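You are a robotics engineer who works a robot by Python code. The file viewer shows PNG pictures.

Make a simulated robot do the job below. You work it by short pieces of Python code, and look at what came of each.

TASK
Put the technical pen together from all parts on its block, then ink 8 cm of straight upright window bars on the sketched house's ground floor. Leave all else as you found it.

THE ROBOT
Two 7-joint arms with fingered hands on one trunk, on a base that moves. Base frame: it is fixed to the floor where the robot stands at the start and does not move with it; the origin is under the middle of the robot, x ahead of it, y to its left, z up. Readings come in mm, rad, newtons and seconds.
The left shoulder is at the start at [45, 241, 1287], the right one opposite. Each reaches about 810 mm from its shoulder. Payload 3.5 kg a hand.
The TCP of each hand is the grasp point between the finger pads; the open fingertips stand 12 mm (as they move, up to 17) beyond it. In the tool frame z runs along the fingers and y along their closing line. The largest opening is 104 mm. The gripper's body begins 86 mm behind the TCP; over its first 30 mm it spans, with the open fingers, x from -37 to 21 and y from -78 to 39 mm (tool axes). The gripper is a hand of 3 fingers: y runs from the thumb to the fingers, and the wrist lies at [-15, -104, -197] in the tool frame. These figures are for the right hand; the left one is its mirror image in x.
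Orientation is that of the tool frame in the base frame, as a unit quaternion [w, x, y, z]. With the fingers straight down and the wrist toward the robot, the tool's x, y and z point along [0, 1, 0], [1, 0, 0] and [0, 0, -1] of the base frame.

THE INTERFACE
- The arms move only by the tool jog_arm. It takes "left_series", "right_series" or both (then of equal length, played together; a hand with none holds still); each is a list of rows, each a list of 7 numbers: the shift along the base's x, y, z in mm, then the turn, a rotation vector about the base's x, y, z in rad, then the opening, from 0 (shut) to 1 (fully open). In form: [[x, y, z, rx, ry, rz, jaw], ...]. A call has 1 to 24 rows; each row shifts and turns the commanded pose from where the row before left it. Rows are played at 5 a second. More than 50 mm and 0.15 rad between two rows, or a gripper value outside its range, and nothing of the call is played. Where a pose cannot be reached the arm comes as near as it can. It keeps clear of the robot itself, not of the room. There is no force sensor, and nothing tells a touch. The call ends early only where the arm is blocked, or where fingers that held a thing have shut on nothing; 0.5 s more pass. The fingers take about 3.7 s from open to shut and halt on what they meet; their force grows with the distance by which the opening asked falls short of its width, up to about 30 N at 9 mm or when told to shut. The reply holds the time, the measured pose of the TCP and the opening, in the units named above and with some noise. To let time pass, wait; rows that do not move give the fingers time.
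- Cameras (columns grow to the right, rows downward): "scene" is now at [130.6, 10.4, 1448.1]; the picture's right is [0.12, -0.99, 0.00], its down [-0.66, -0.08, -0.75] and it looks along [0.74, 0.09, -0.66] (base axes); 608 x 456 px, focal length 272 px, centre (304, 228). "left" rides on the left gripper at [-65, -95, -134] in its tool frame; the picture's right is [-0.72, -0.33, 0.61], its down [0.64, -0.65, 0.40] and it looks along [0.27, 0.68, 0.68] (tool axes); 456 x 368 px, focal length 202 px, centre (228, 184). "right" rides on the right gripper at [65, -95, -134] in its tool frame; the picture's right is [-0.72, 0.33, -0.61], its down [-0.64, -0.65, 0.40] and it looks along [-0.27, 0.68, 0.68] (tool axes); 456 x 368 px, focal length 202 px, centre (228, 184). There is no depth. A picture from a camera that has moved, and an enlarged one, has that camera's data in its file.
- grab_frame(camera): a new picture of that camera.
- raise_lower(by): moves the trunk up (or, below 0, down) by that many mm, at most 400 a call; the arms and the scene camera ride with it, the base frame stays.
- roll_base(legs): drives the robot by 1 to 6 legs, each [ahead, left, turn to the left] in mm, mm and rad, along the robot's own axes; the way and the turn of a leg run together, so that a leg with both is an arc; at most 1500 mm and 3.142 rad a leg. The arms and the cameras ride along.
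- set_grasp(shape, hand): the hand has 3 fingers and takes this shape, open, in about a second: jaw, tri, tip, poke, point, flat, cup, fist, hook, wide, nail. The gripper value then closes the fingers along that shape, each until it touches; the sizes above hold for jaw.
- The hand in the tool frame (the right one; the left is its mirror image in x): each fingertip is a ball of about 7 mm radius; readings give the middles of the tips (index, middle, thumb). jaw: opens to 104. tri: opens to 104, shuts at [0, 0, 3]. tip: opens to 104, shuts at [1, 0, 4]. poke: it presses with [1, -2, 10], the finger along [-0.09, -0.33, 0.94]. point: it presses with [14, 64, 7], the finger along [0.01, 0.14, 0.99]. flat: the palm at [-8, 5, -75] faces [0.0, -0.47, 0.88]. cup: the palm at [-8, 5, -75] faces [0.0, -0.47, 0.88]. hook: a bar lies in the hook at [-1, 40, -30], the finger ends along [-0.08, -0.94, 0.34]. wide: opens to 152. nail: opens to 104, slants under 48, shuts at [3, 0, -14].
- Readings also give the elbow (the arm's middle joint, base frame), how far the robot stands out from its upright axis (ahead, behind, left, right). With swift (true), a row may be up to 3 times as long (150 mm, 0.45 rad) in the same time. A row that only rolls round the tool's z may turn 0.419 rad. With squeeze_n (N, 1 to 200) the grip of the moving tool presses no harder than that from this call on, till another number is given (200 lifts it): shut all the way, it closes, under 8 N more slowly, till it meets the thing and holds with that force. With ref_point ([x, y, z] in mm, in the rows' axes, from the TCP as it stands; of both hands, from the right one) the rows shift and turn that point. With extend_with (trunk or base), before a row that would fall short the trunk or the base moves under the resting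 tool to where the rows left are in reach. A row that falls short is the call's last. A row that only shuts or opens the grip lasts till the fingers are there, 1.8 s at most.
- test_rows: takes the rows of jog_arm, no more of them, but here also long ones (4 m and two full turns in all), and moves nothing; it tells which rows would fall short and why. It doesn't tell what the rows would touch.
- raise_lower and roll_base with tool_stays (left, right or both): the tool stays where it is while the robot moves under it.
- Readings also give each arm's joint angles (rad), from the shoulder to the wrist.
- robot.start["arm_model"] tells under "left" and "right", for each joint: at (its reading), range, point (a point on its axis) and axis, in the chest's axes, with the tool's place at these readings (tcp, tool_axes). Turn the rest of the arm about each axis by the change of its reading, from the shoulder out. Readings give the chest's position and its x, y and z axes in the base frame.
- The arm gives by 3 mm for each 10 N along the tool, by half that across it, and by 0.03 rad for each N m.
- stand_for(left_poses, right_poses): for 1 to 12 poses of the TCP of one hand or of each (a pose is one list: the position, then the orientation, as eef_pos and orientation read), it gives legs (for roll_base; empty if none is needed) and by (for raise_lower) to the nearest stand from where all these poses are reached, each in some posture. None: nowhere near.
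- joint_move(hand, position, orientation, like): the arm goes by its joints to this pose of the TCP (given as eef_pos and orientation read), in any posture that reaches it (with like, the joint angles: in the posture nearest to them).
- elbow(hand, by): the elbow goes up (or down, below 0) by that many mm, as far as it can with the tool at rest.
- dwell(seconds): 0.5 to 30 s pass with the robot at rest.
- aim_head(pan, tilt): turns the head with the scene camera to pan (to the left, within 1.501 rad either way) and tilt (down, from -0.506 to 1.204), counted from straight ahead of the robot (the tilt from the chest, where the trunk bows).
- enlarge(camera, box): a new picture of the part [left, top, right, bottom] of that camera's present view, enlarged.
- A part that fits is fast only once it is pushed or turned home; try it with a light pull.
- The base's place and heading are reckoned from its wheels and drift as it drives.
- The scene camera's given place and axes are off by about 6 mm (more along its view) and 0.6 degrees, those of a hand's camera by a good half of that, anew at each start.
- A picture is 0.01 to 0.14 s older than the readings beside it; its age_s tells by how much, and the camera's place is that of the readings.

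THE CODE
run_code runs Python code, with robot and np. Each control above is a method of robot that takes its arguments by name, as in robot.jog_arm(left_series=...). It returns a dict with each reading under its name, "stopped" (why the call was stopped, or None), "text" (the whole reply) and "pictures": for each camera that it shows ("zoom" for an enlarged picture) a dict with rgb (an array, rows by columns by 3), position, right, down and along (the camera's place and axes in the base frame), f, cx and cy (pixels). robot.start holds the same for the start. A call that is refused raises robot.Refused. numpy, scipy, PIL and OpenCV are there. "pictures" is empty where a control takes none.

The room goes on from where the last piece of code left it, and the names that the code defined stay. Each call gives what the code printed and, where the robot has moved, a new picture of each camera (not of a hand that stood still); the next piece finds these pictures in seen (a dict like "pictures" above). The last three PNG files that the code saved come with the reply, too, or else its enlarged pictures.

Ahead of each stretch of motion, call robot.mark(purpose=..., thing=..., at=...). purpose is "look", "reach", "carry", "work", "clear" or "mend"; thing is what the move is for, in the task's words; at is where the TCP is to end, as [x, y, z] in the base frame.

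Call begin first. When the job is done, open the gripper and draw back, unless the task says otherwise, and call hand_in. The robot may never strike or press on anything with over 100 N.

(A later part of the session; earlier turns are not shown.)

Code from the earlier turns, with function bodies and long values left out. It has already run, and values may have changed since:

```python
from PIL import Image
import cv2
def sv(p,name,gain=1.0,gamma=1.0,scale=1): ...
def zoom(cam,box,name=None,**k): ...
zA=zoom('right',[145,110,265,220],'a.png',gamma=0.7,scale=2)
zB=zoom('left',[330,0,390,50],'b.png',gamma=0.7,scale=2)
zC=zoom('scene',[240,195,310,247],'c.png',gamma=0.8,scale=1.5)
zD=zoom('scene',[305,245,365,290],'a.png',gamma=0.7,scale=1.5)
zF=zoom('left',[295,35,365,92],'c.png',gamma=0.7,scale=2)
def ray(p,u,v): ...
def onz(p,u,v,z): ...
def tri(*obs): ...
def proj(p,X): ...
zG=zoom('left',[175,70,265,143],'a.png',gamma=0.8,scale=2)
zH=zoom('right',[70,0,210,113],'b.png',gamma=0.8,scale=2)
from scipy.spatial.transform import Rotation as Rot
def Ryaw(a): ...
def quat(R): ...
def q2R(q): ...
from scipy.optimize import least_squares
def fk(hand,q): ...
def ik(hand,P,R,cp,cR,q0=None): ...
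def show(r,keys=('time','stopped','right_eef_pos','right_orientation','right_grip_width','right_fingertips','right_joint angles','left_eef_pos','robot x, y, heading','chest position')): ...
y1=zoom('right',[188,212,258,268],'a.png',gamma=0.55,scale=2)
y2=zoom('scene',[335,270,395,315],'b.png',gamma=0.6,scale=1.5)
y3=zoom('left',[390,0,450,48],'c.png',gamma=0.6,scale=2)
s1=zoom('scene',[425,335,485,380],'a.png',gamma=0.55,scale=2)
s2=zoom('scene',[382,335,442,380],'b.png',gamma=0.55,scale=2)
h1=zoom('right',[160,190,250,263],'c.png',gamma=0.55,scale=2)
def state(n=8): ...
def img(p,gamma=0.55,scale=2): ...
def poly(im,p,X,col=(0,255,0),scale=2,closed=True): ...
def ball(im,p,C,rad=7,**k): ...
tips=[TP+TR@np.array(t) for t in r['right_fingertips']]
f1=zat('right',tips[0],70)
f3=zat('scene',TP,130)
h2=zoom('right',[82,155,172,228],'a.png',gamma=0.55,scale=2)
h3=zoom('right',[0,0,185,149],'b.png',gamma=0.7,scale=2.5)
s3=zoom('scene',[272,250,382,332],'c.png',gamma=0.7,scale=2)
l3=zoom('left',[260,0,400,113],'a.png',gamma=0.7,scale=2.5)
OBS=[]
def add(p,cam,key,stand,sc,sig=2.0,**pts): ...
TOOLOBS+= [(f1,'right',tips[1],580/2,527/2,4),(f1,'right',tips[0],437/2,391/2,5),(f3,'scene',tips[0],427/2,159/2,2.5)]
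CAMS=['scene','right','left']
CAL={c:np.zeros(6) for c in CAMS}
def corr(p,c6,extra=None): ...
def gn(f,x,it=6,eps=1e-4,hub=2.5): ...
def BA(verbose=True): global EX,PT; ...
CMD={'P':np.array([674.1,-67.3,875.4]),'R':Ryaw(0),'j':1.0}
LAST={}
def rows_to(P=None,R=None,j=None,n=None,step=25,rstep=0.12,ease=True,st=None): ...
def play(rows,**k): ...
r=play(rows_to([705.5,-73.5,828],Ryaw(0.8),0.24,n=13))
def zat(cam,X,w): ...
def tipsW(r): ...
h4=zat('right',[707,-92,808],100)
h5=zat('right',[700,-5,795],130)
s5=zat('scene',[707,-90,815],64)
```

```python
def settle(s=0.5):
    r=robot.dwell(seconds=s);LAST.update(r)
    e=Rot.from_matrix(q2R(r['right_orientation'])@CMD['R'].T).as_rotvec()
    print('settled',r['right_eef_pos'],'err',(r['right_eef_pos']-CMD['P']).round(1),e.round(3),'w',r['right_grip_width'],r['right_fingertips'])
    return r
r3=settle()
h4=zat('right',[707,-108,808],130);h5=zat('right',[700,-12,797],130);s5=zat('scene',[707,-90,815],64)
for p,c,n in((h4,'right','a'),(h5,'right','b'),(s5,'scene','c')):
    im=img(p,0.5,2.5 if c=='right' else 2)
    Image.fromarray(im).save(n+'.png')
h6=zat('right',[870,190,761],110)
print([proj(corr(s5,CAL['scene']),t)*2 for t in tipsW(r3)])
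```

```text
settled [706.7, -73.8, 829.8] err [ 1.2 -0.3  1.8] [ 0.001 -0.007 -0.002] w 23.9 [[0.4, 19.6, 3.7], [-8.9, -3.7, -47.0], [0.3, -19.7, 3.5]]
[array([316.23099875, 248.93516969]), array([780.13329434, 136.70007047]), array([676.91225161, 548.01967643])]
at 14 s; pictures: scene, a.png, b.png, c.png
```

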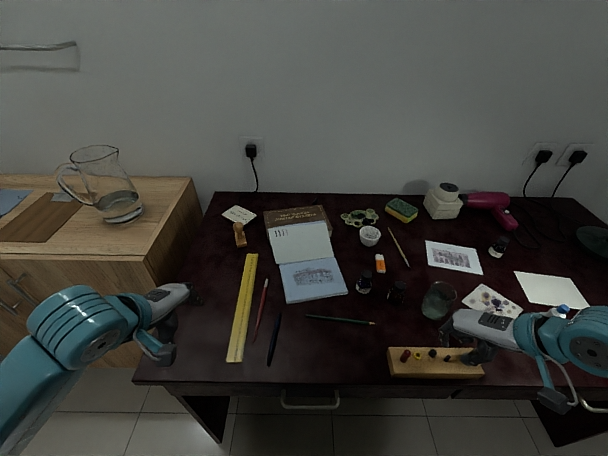

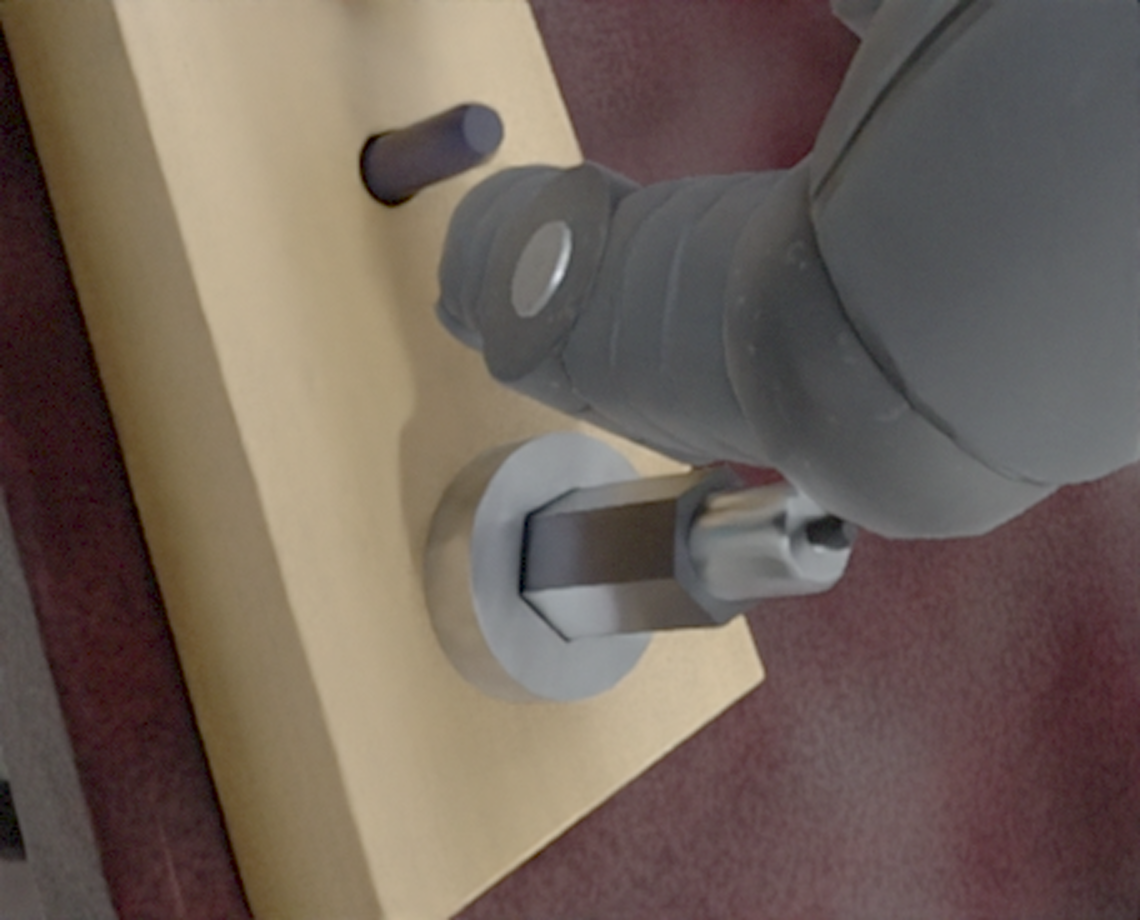

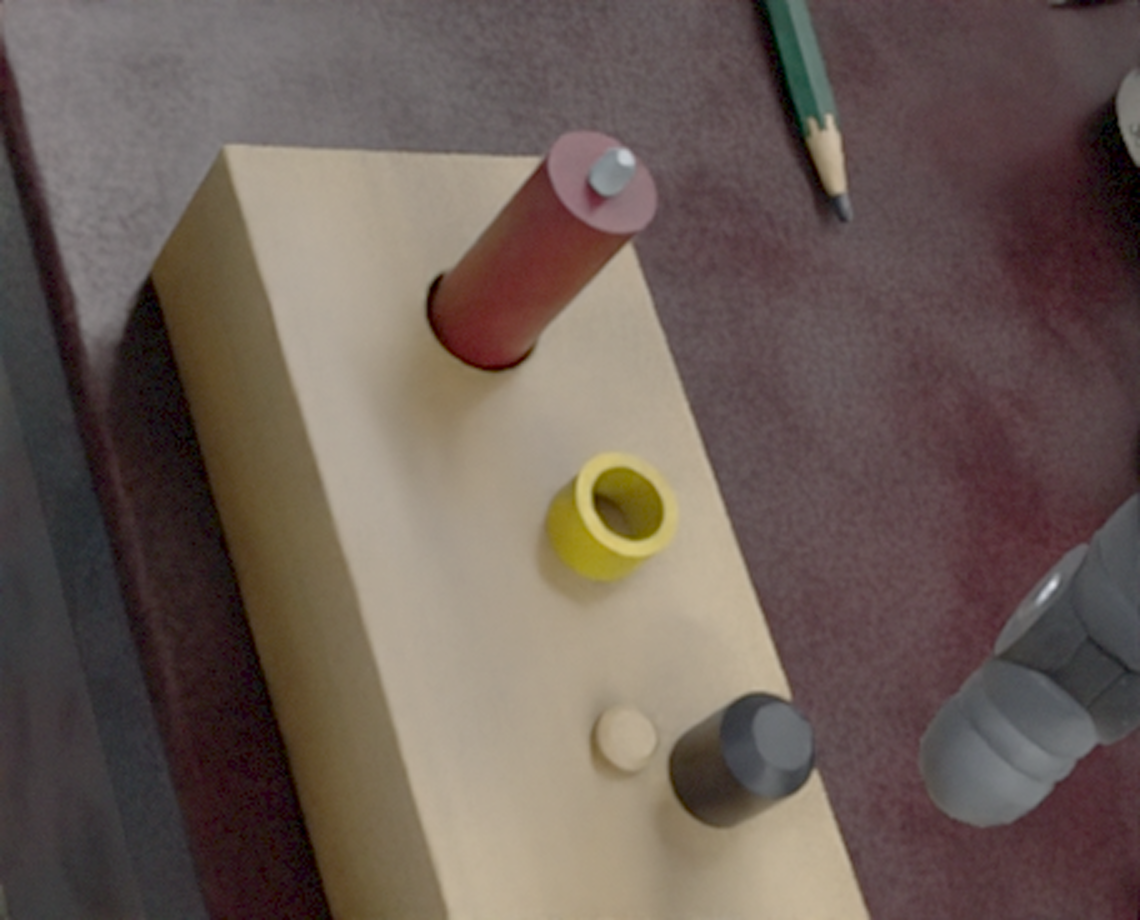

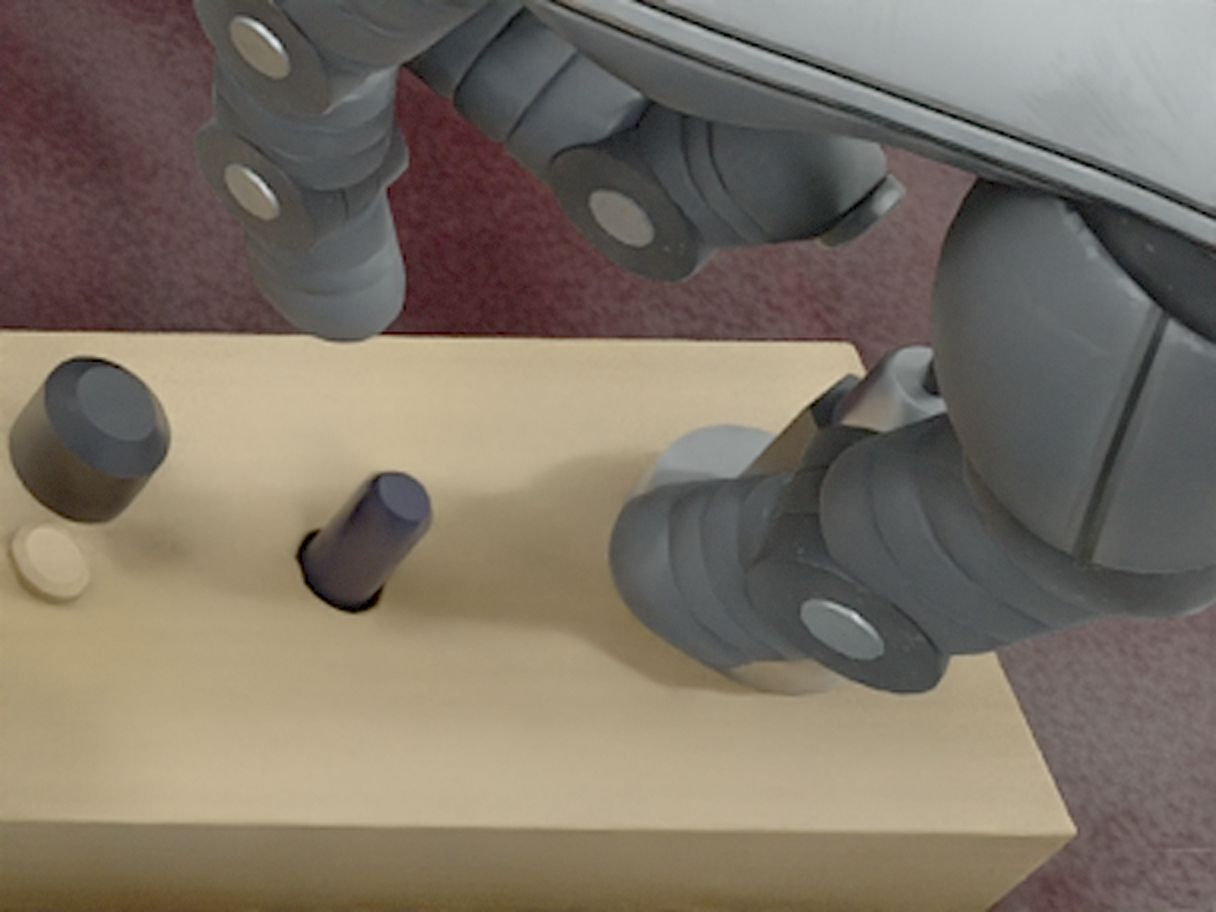

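```python
Image.fromarray(img(h6,0.8,2.5)).save('a.png')
```

```text
at 14 s; pictures: a.png
```

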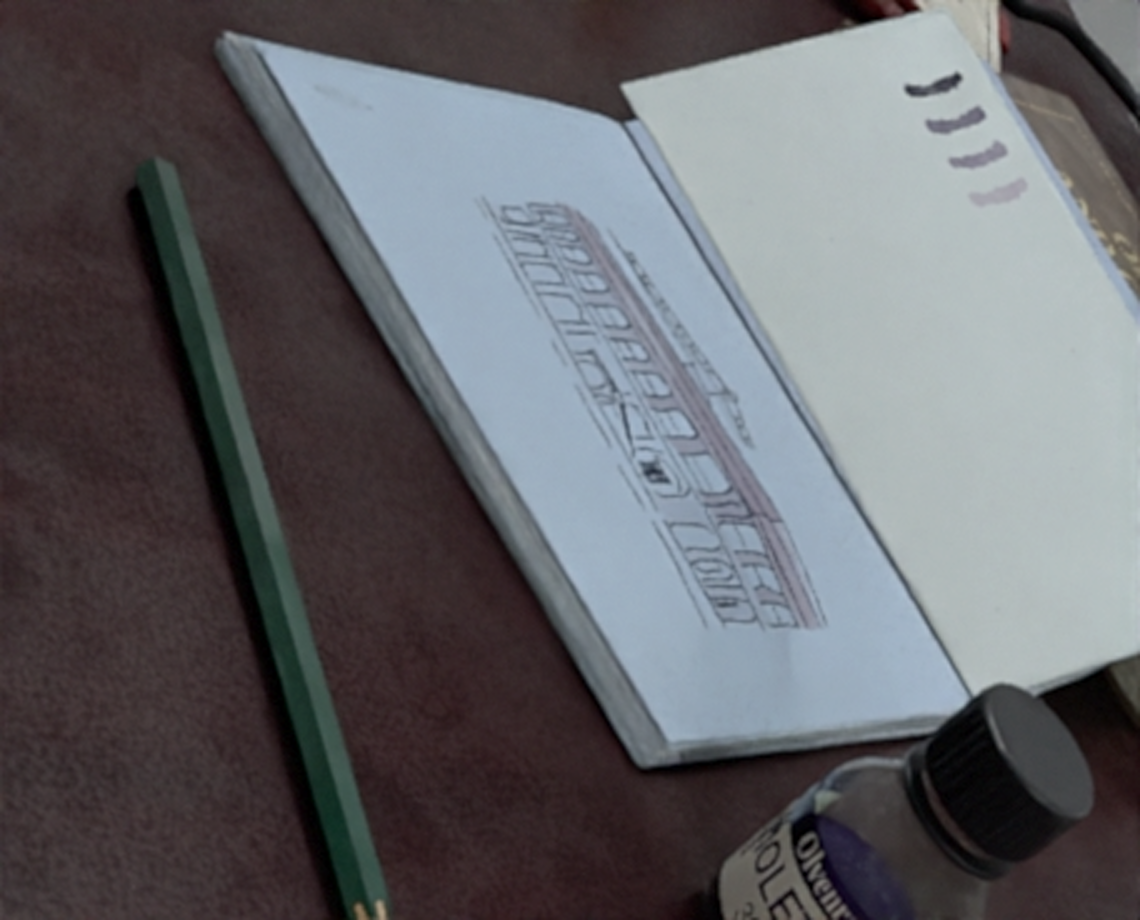

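```python
add(h4,'right','r3',2,2.5,cart=(483,129),br=(765,677),hx1=(573,490),hx2=(528,518),hx3=(524,591),hx4=(569,639),ht2=(676,500),ht3=(675,577))
add(h5,'right','r3',2,2.5,fl=(224,145),flb=(151,271),red=(602,183),ring=(627,505),disc=(629,738),cap=(781,734),pen=(847,220))
add(h6,'right','r3',2,2.5,sig=2.5,pfl=(256,47),pfr=(668,740),roof=(781,521),gend=(709,628),door=(654,472))
add(s5,'scene','s2',2,2,fr=(1076,831),br=(852,342),cart=(403,497))
t3=tipsW(r3)
TOOLOBS+=[(h5,'right',t3[0],987/2.5,759/2.5,1.5),(s5,'scene',t3[0],330/2,268/2,2.5),(s5,'scene',t3[2],690/2,558/2,4)]
BA()
def circ(C,rad,ax=(0,0,1),n=48):
    ax=np.array(ax,float);ax/=np.linalg.norm(ax);a=np.cross(ax,[0,1,0]);a/=np.linalg.norm(a);b=np.cross(ax,a)
    return [np.array(C)+rad*(np.cos(t)*a+np.sin(t)*b) for t in np.linspace(0,2*np.pi,n)]
HX=(PT['hx1']+PT['hx4'])/2;print('hex centre',HX,np.linalg.norm(PT['hx1']-PT['hx4']), PT['ht1']+PT['ht3']-PT['ht2'])
```

```text
scene [-5.7604 -2.2716 -6.8042 -0.0047  0.0124 -0.0126] [1.7856 1.8436 1.4983 0.0023 0.0024 0.0029]
right [-0.6988 -1.4739  6.7866  0.0039  0.0055  0.0026] [0.4547 0.6232 0.9112 0.0028 0.002  0.0024]
left [ 0.4753 -0.5408  6.2692  0.0011 -0.0045  0.0023] [1.5645 1.5339 1.427  0.0029 0.0027 0.0029]
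[array([-2.38430587, -2.03869998, -0.00274969]), array([-3.42740756, -1.00481073, -0.00230174]), array([0., 0., 0.])]
bl [721.6  41.  781.8] [0.7 0.5 0.9]
br [ 741.6 -137.2  782.4] [0.8 0.6 1.1]
cap [716.5 -46.3 797.2] [0.6 0.4 0.8]
cart [708.3 -72.9 801.1] [0.6 0.4 0.8]
disc [704.8 -41.2 784.3] [0.6 0.4 0.8]
door [895.2 199.  758.7] [1.2 0.8 1.1]
dot [845.8 272.5 758.5] [1.6 0.9 1.7]
fl [670.4  35.  781.8] [0.6 0.5 0.8]
flb [670.6  34.9 752.8] [0.6 0.5 0.8]
fr [ 690.3 -142.7  782.8] [0.7 0.6 1. ]
gend [894.4 159.3 758.6] [1.1 0.8 1.1]
ht1 [ 715.9 -110.6  816.4] [0.8 0.6 1.1]
ht2 [ 709.5 -111.6  815.9] [0.6 0.4 0.8]
ht3 [ 723.6 -121.5  794.5] [180.8  44.5 235.3]
hx1 [ 715.9 -110.2  791.8] [0.7 0.5 0.9]
hx2 [ 709.2 -111.1  791.8] [0.6 0.4 0.9]
hx3 [ 706.4 -117.2  792.2] [0.7 0.5 0.9]
hx4 [ 708.8 -122.5  794.6] [166.4  47.9 245. ]
pen [787.   55.6 756.6] [0.8 0.6 1. ]
pfl [819.4 275.  757.9] [1.2 0.9 1.2]
pfr [869.2 125.3 759.1] [0.9 0.7 1. ]
red [698.5  14.4 813.9] [0.6 0.4 0.8]
ring [707.9 -14.3 790.2] [0.6 0.4 0.8]
roof [935.1 200.2 758.7] [1.3 0.9 1.2]
rms 0.5113030068052677
out r0 cap [ 1.  -2.1]
tool [ 3.1  1.2  2.   0.6  0.7  0.6 -2.1  1.1 -0.2 -1.3  0.3  0.7]
hex centre [ 712.39551341 -116.36678518  793.17244956] 14.457031225906071 [ 729.97481327 -120.53564097  794.98336993]
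at 14 s; pictures: none, as the robot has not moved
```

```python
def cc(p,cam,key=None): return corr(p,CAL[cam],EX.get(key) if key else None)
def crop(p,X,half,out=600,gamma=0.5):
    # returns a virtual picture centred on X with +-half mm, looking straight at X, world-up vertical
    o=p['position'];d=np.array(X,float)-o;D=np.linalg.norm(d);d/=D
    rt=np.cross(d,[0,0,1.]);rt/=np.linalg.norm(rt);dn=np.cross(d,rt)
    f=out/2/half*D
    q=dict(position=o,right=rt,down=dn,along=d,f=f,cx=out/2,cy=out/2)
    uu,vv=np.meshgrid(np.arange(out)+.5,np.arange(out)+.5)
    dirs=d+rt*((uu-out/2)/f)[...,None]+dn*((vv-out/2)/f)[...,None]
    z=dirs@p['along'];mu=p['cx']+p['f']*(dirs@p['right'])/z-.5;mv=p['cy']+p['f']*(dirs@p['down'])/z-.5
    a=((p['rgb'].astype(np.float32)/255)**gamma*255)
    q['rgb']=np.ascontiguousarray(np.clip(cv2.remap(a,mu.astype(np.float32),mv.astype(np.float32),cv2.INTER_CUBIC),0,255).astype(np.uint8))
    return q
def dots(q,X,col=(0,255,0)):
    for x in X:
        u,v=proj(q,x)-.5;cv2.circle(q['rgb'],(int(round(u*16)),int(round(v*16))),12,col,-1,cv2.LINE_AA,4)
def save(qs,name): Image.fromarray(np.hstack([q['rgb'] for q in qs])).save(name)
SEC=np.array([713.2,-116.3])
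views=[cc(s1,'scene','s2'),cc(h1,'right','r2'),cc(h4,'right','r3')]
qs=[crop(p,[*SEC,822],14,500) for p in views]
for q in qs:
    dots(q,circ([*SEC,816],4.3,n=24));dots(q,circ([*SEC,826],4.0,n=24),(255,0,0));dots(q,circ([*SEC,831],1.3,n=12),(0,255,255))
save(qs,'a.png')
C=PT['cart']
qs=[crop(p,[C[0],C[1],792],14,500) for p in views]
for q in qs:
    dots(q,circ([C[0],C[1],782.4],3.2,n=24));dots(q,circ(C,2.3,n=16),(255,0,0))
save(qs,'b.png')
qs=[]
for n,rad,zb in(('ring',6.4,782.1),('red',6.3,782.1),('cap',6.3,782.1)):
    C=PT[n];q=crop(cc(h5,'right','r3'),[C[0],C[1],(C[2]+782)/2],18,500)
    dots(q,circ([C[0],C[1],zb],rad,n=32));dots(q,circ(C-[0,0,3 if n=='cap' else 0],rad,n=32),(255,0,0))
    if n=='ring': dots(q,circ(C,4.5,n=24),(255,0,0))
    qs.append(q)
save(qs,'c.png')
```

```text
at 14 s; pictures: a.png, b.png, c.png
```

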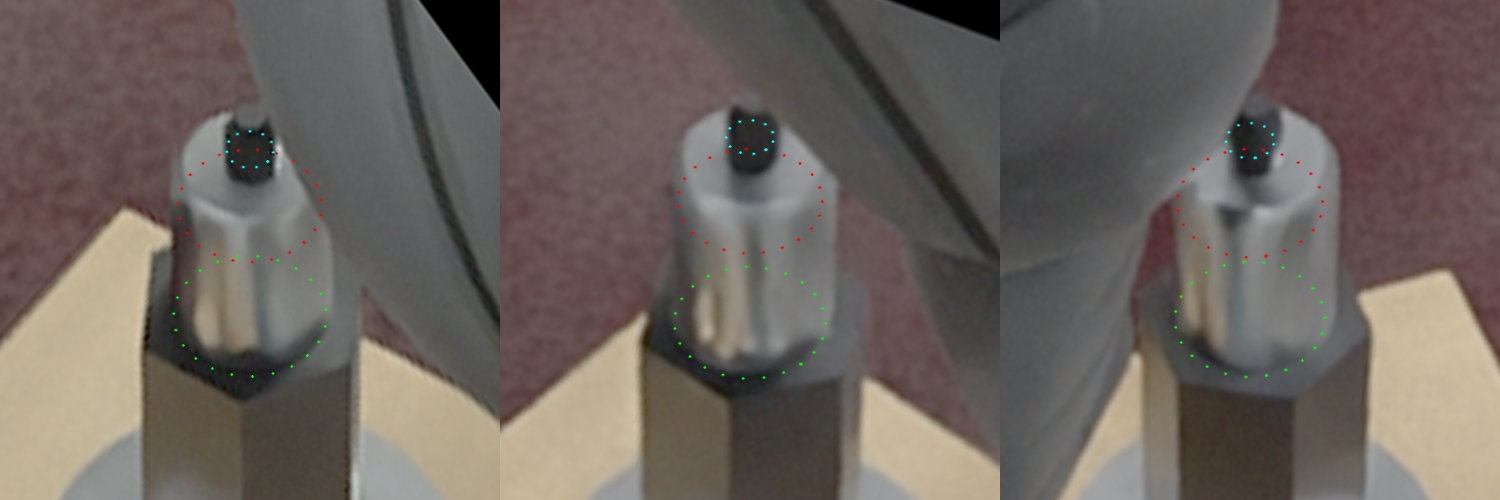

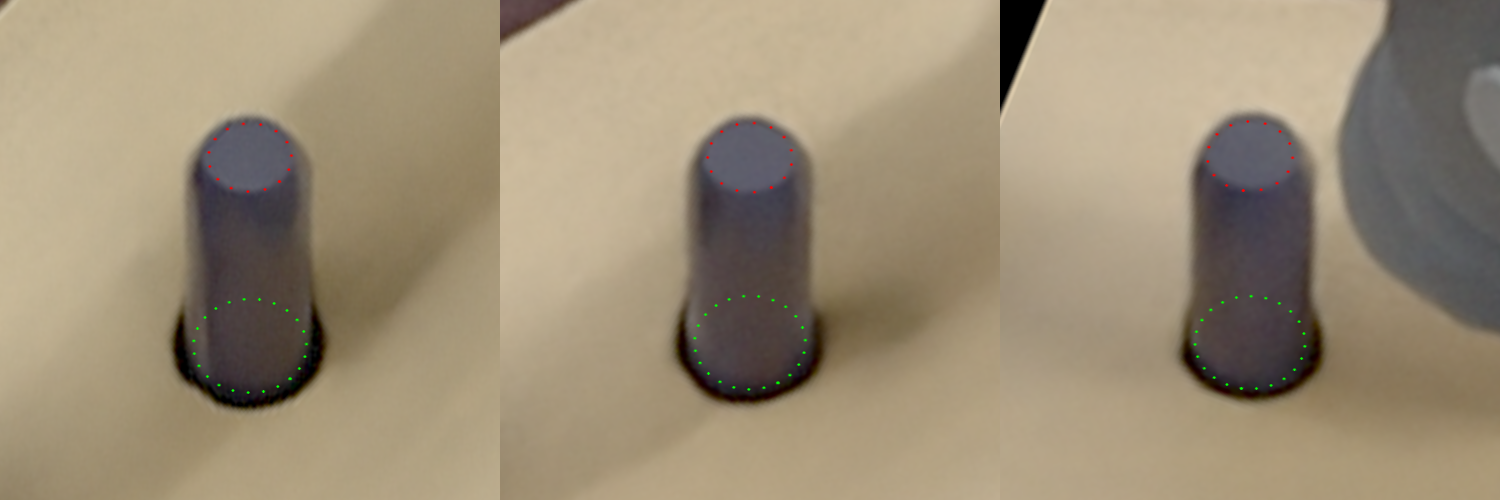

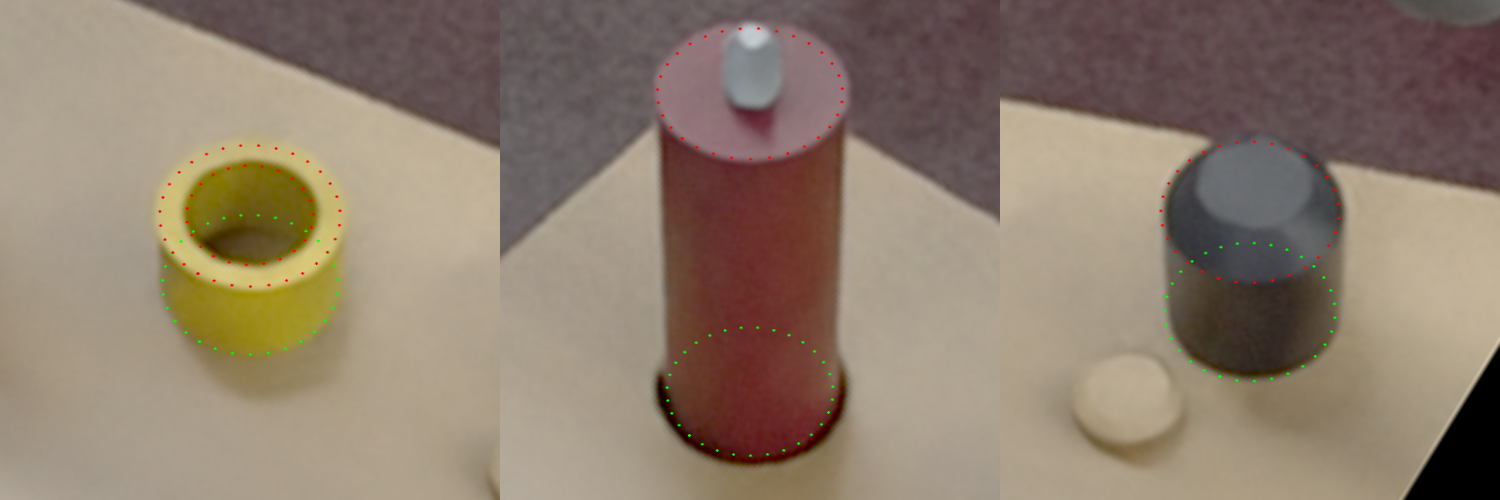

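```python
r=play(rows_to([707.4,-72.7,797.8],None,0.17,n=4))
r=settle()
def look(X,half=25,name='a.png',marks=None,out=700,gamma=0.5,balls=False):
    qs=[]
    for c in('scene','right'):
        p0=corr(robot.grab_frame(camera=c)['pictures'][c],CAL[c])
        d=np.array(X)-p0['position'];z=d@p0['along']
        w=int(2*half*p0['f']/z*np.linalg.norm(d)/z*1.55)
        p=zat(c,X,min(max(w,40),440));q=crop(corr(p,CAL[c]),X,half,out,gamma);q['raw']=p;q['clean']=q['rgb'].copy()
        if marks is not None: dots(q,marks)
        if balls:
            for t in tipsW(LAST): ball(q['rgb'],q,t,scale=1)
        qs.append(q)
    save(qs,name);return qs
qs=look([708.3,-72.9,796],25,marks=circ(PT['cart'],2.3,n=12),balls=True)
t=tipsW(r);print((t[0]+t[2])/2)
```

```text
t 15.0 stop None pos [708.1, -72.2, 797.2] err [ 0.7  0.5 -0.6] [ 0.002 -0.005 -0.002] w 18.9 [[-0.6, 15.0, 4.2], [-8.9, -3.7, -47.0], [0.0, -15.7, 2.3]] chest [329.3, 183.5, 1188.9]
settled [708.0, -72.3, 797.0] err [ 0.6  0.4 -0.8] [ 0.001 -0.007 -0.002] w 17.0 [[0.0, 15.9, 4.4], [-8.9, -3.7, -47.0], [0.1, -17.4, 2.7]]
[707.46546191 -72.79667383 793.44541365]
at 15 s; pictures: scene, right, a.png
```

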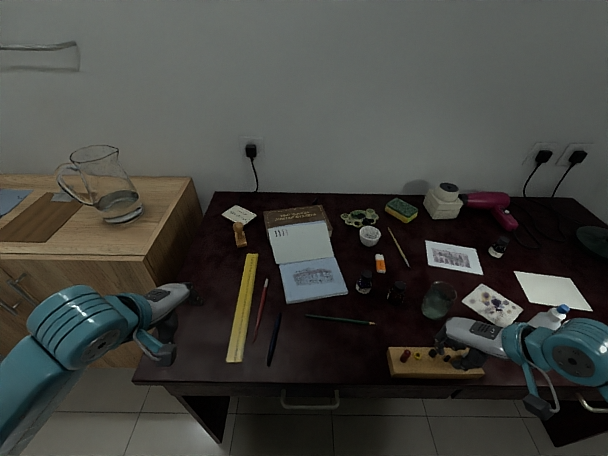

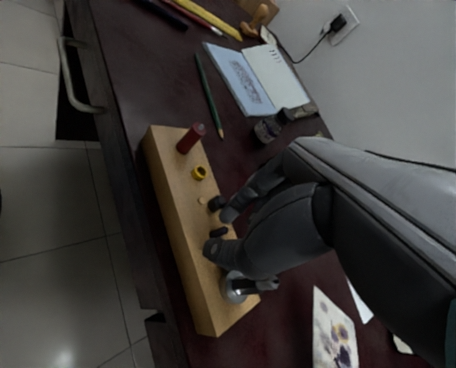

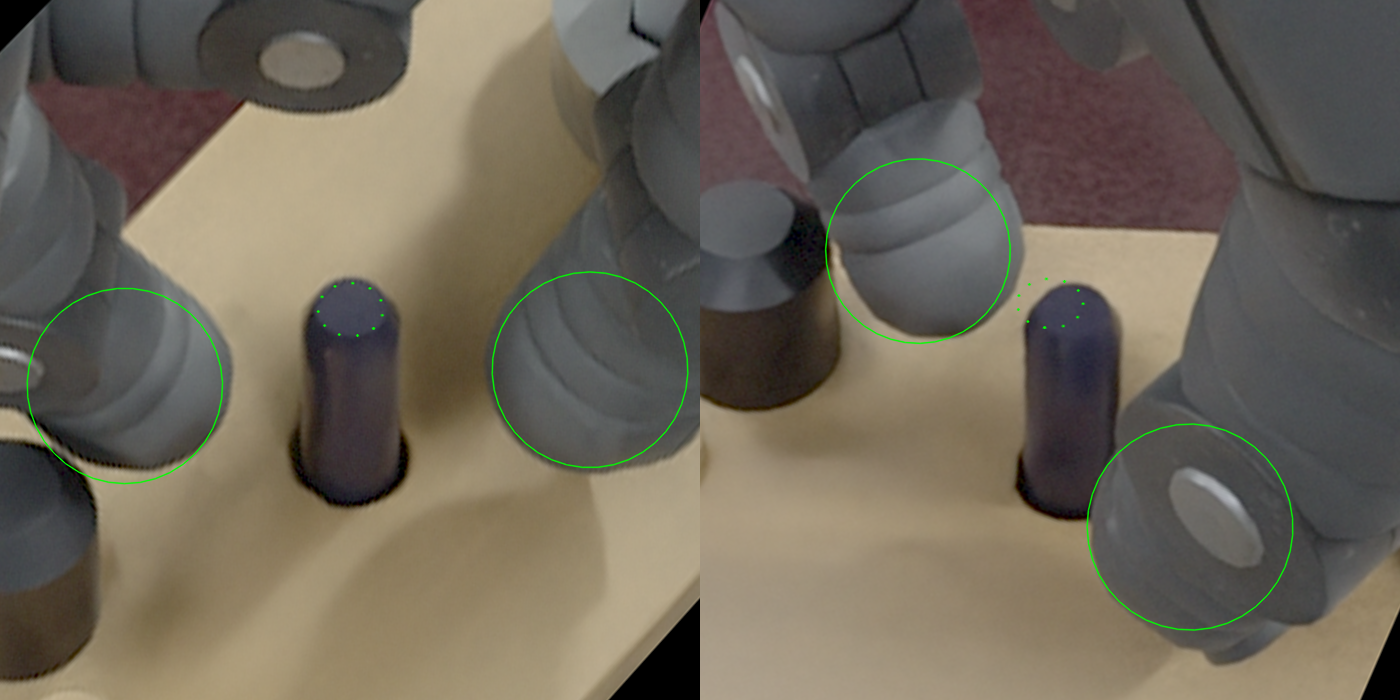

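```python
r=play(rows_to(CMD['P']+[1.8,-1.0,1.2],None,0.12,n=1)+rows_to(j=0,n=1),squeeze_n=15)
r=settle()
qs=look([708.3,-72.9,796],25,marks=circ(PT['cart'],2.3,n=12),balls=True)
t=tipsW(r);print((t[0]+t[2])/2)
```

```text
t 17.1 stop None pos [709.3, -74.1, 797.2] err [ 0.1 -0.4 -1.8] [ 0.001 -0.007 -0.002] w 7.9 [[2.0, 8.1, 2.6], [-8.9, -2.7, -51.7], [-0.5, -7.8, 2.6]] chest [329.2, 183.5, 1188.9]
settled [709.3, -74.0, 797.2] err [ 0.1 -0.3 -1.8] [ 0.002 -0.005 -0.002] w 7.4 [[1.2, 7.4, 2.8], [-8.9, -3.4, -56.0], [-0.5, -7.8, 2.6]]
[708.92391621 -73.89272448 794.49823152]
at 18 s; pictures: scene, right, a.png
```

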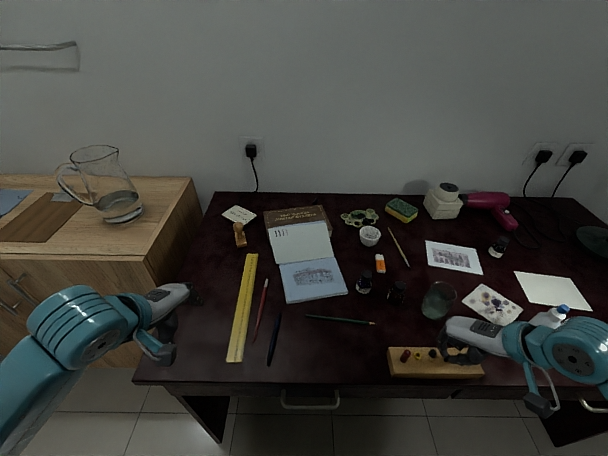

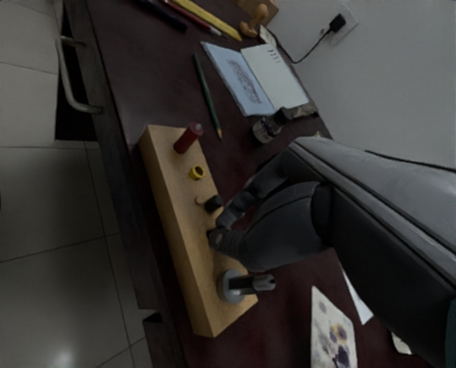

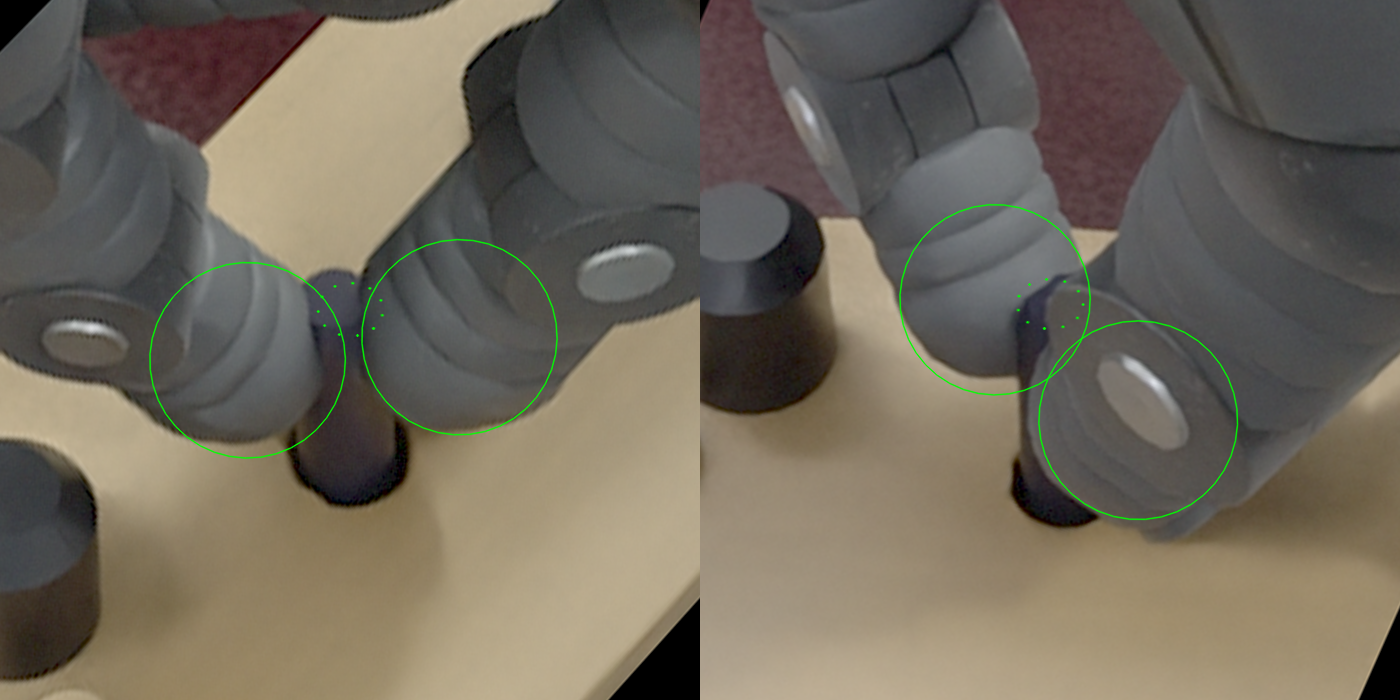

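```python
robot.mark(purpose='carry',thing='ink cartridge onto the nib section',at=[713.5,-117,870])
r=play(rows_to(CMD['P']+[0,0,28],n=4,ease=False)+rows_to(CMD['P']+[0,0,42],n=3))
r=settle()
qs=look([708.5,-80,845],40,balls=False)
```

```text
t 19.3 stop None pos [709.8, -71.9, 868.3] err [ 0.6  1.8 -0.7] [0.002 0.004 0.   ] w 6.5 [[1.2, 7.4, 2.8], [-9.3, -2.4, -58.1], [-0.5, -7.8, 2.6]] chest [329.3, 183.5, 1188.9]
settled [709.8, -71.9, 868.0] err [ 0.6  1.8 -1. ] [0.002 0.004 0.   ] w 6.5 [[1.2, 7.4, 2.8], [-9.3, -2.4, -58.1], [0.9, -7.7, 2.6]]
at 20 s; pictures: scene, right, a.png
```

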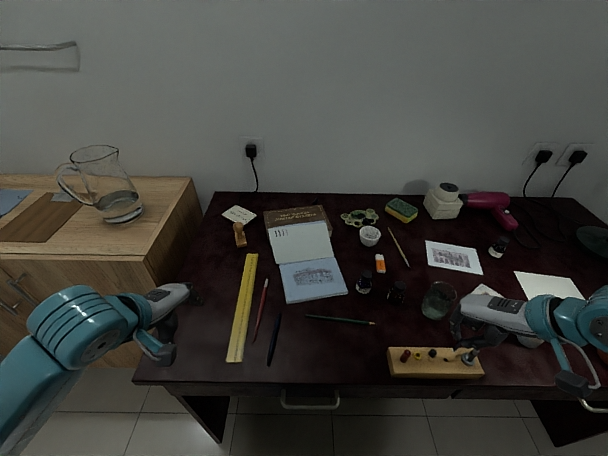

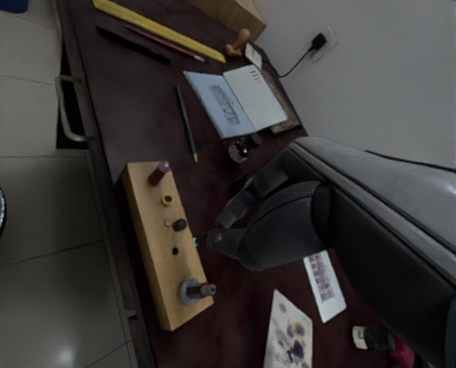

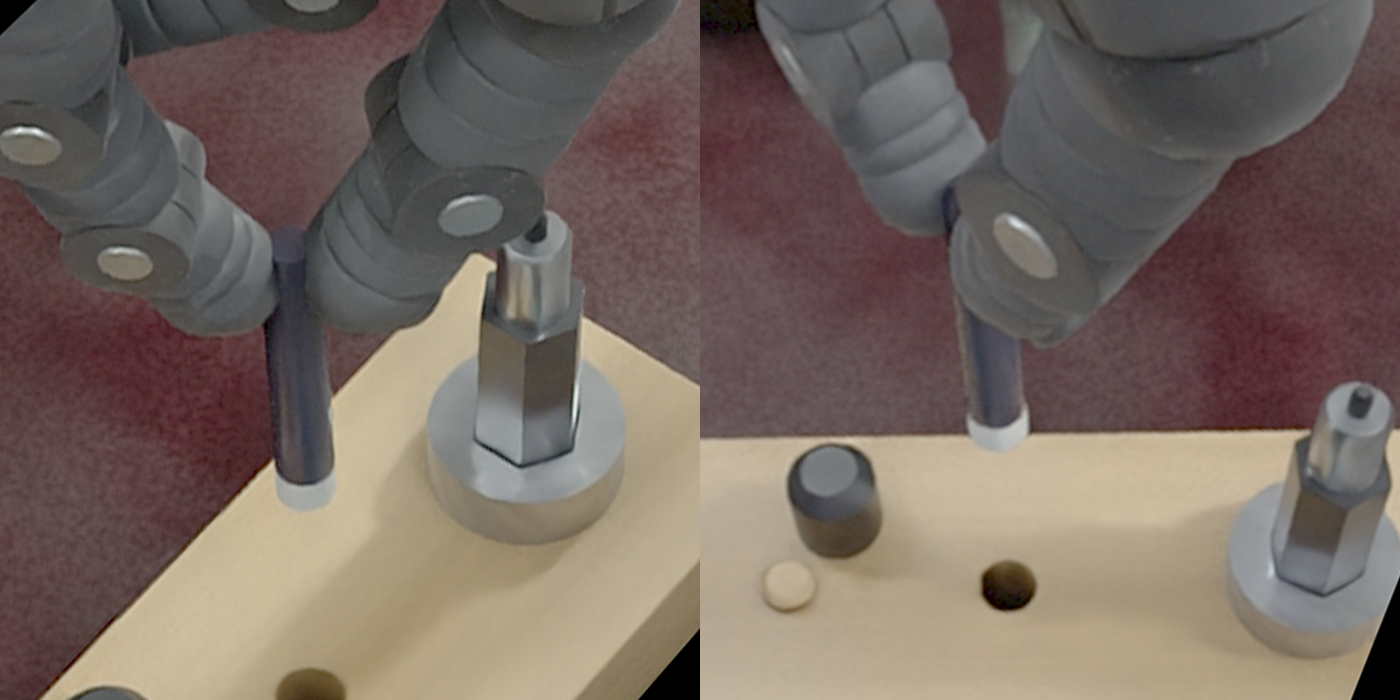

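```python
from scipy.ndimage import map_coordinates,gaussian_filter
def edge_fit(q,A,B,rad,search=1.2,n=24,sides=(-1,1)):
    """find silhouette edge points of cylinder A-B in picture q; returns list (u,v,side)"""
    im=gaussian_filter(q['clean'].astype(float),(2.5,1.5,0));out=[]
    A=np.array(A,float);B=np.array(B,float);ax=(B-A)/np.linalg.norm(B-A)
    for s in sides:
        prof=[];uvs=[]
        offs=np.linspace(-search,search,61)
        for t in np.linspace(0,1,n):
            C=A+(B-A)*t;d=C-q['position'];nrm=np.cross(d,ax);nrm/=np.linalg.norm(nrm)
            if nrm@q['right']<0: nrm=-nrm
            uv=np.array([proj(q,C+nrm*(s*rad+o)) for o in offs])
            val=np.stack([map_coordinates(im[...,k],[uv[:,1]-.5,uv[:,0]-.5],order=1) for k in range(3)],-1)
            g=np.linalg.norm(np.gradient(val,axis=0),axis=1);prof.append(g/(g.max()+1e-6));uvs.append(uv)
        prof=np.array(prof);best=(-1,0,0);ii=np.arange(n)
        for a in range(61):
            for b in range(61):
                sc=prof[ii,np.round(np.linspace(a,b,n)).astype(int)].sum()
                if sc>best[0]: best=(sc,a,b)
        out.append((uvs[0][best[1]],uvs[-1][best[2]]))
    return out
def plane(q,p1,p2):
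    _,a=ray(q,*p1);_,b=ray(q,*p2);n=np.cross(a,b);return n/np.linalg.norm(n)
def axis_from(qs,lines):
    ns=[plane(q,*l) for q,l in zip(qs,lines)]
    ax=np.cross(ns[0],ns[1]);ax/=ax[2]
    def at(z):
        M=np.array([n[:2] for n in ns]);b=np.array([n@q['position']-n[2]*z for n,q in zip(ns,qs)])
        return np.r_[np.linalg.solve(M,b),z]
    return ax,at
ax,at=axis_from(qs,[((290,245),(306,487)),((290.5,340),(298.5,425))]);print(ax,at(827),at(872))
print(tri((qs[0],306,487),(qs[1],298.5,425)))
print('hx2',tri((qs[0],523,463),(qs[1],1281-700,581)),PT['hx2'])
qa=look([709.5,-73,842],20,'a.png')
qb=look([*SEC,818],20,'b.png',marks=[PT['hx1'],PT['hx2'],PT['hx3'],PT['ht2']]+circ([*SEC,834],1.2,n=10)+circ([*SEC,830],3.8,n=20))
```

```text
[0.01771189 0.02803055 1.        ] [709.46467097 -73.46881831 827.        ] [710.26170581 -72.20744375 872.        ]
(array([709.6, -73.3, 824.9]), [0.7, 0.7])
hx2 (array([ 710.1, -112.7,  789.7]), [0.0, 0.0]) [ 709.15139775 -111.10382068  791.76056189]
at 20 s; pictures: a.png, b.png
```

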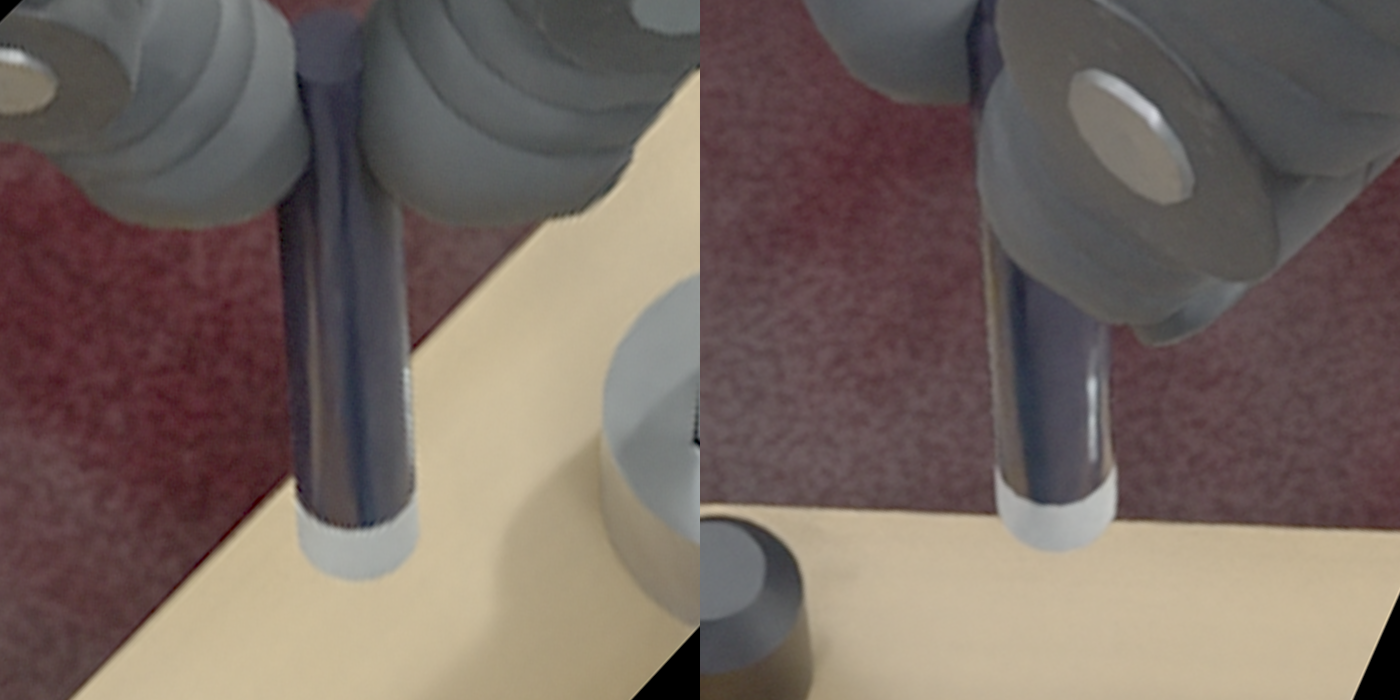

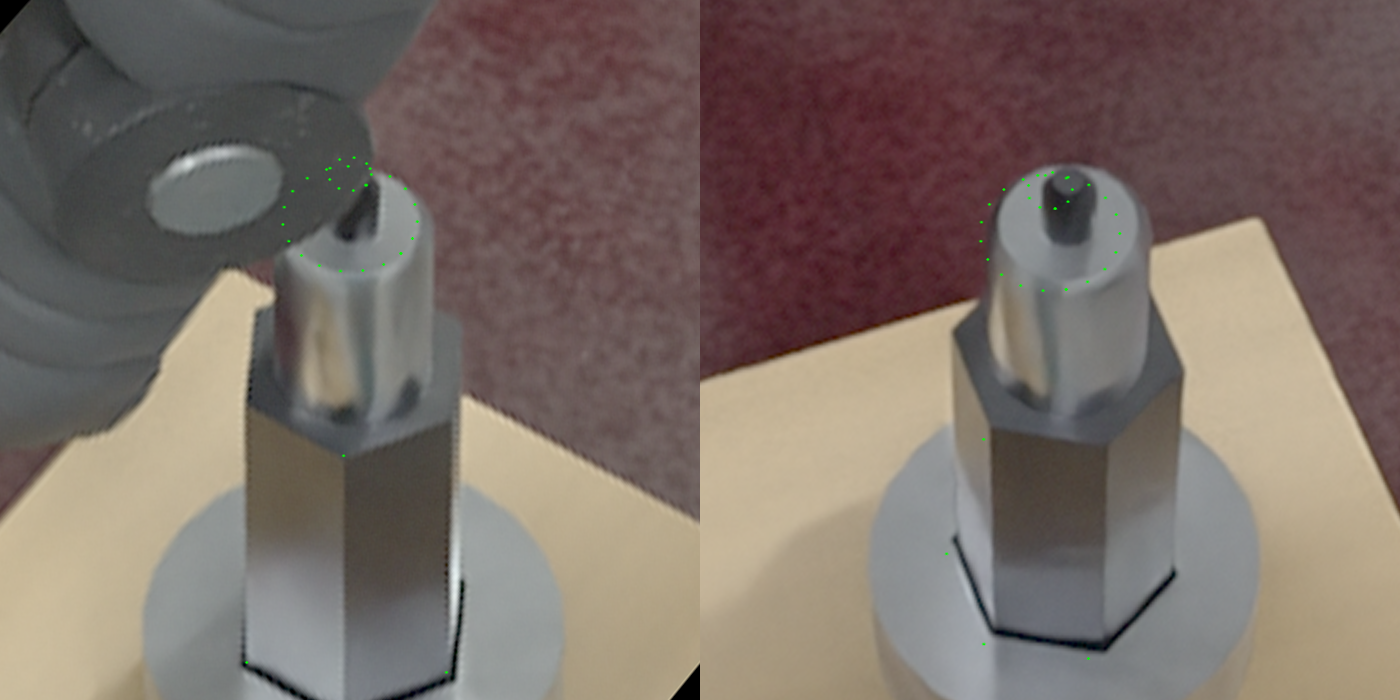

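```python
ax,at=axis_from(qa,[((330,47),(358,532)),((338,100),(357,500))]);print(ax,at(825))
def place_pose(tip_now,ax,tip_goal,dyaw=0):
    rv=np.cross(ax/np.linalg.norm(ax),[0,0,1.]);Q=Rot.from_rotvec([0,0,dyaw]).as_matrix()@Rot.from_rotvec(rv).as_matrix()
    tcp=np.array(LAST['right_eef_pos']);off=np.array(tip_now)-tcp
    return CMD['P']+(np.array(tip_goal)-Q@off-tcp),Q@CMD['R']
P,R=place_pose(at(825),np.array([0.019,0.028,1]),[713.5,-116.9,838.5]);print(P)
mid=(CMD['P']+P)/2;mid[2]=P[2]+2
r=play(rows_to(mid,R,n=2)+rows_to(P,n=3))
r=settle()
qa=look([*SEC,845],24,'a.png')
```

```text
[0.0172749  0.03096435 1.        ] [709.37397414 -73.4855953  825.        ]
[ 712.50915078 -118.31822061  882.52786413]
t 21.3 stop None pos [714.0, -118.5, 881.4] err [ 1.5 -0.2 -1.1] [-0.002  0.002  0.   ] w 6.4 [[1.2, 7.4, 2.8], [-9.3, -2.4, -58.1], [0.9, -7.7, 2.6]] chest [329.3, 183.5, 1188.9]
settled [713.8, -118.5, 881.4] err [ 1.3 -0.2 -1.1] [-0.004  0.003  0.002] w 6.4 [[1.2, 7.4, 2.8], [-9.3, -2.4, -58.1], [0.9, -7.7, 2.6]]
at 22 s; pictures: scene, right, a.png
```

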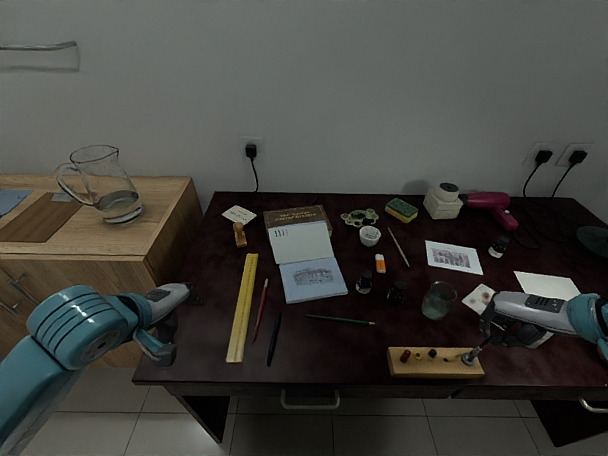

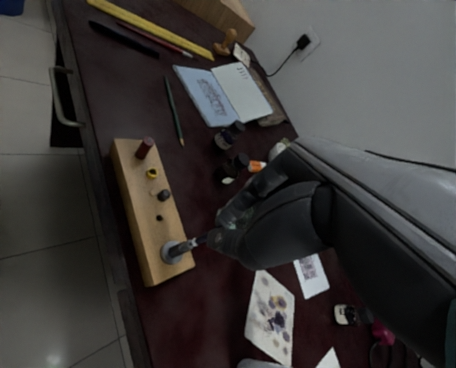

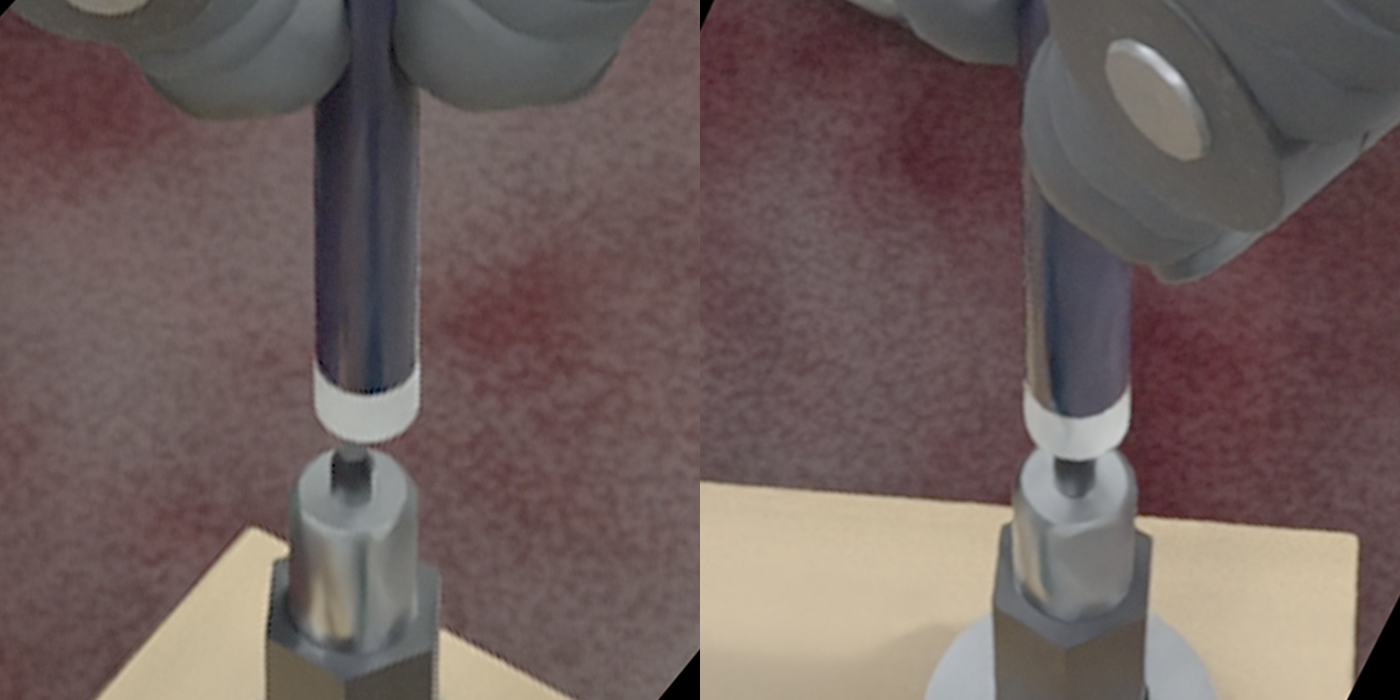

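```python
def lateral(qs,du,X):
    M=np.array([q['right'][:2] for q in qs]);b=[d*np.linalg.norm(np.array(X)-q['position'])/q['f'] for q,d in zip(qs,du)]
    return np.r_[np.linalg.solve(M,b),0]
d=lateral(qa,[-14.5,-2.5],[*SEC,836]);print(d)
r=play(rows_to(CMD['P']+d+[0,0,-2.5],n=1))
qa=look([*SEC,838],16,'a.png')
```

```text
[0.99496412 0.3884932  0.        ]
t 22.2 stop None pos [713.6, -118.1, 880.5] err [ 0.1 -0.2  0.5] [-0.004  0.003  0.002] w 6.4 [[1.2, 7.4, 2.8], [-9.3, -2.4, -58.1], [0.9, -7.7, 2.6]] chest [329.3, 183.4, 1188.9]
at 22 s; pictures: scene, a.png
```

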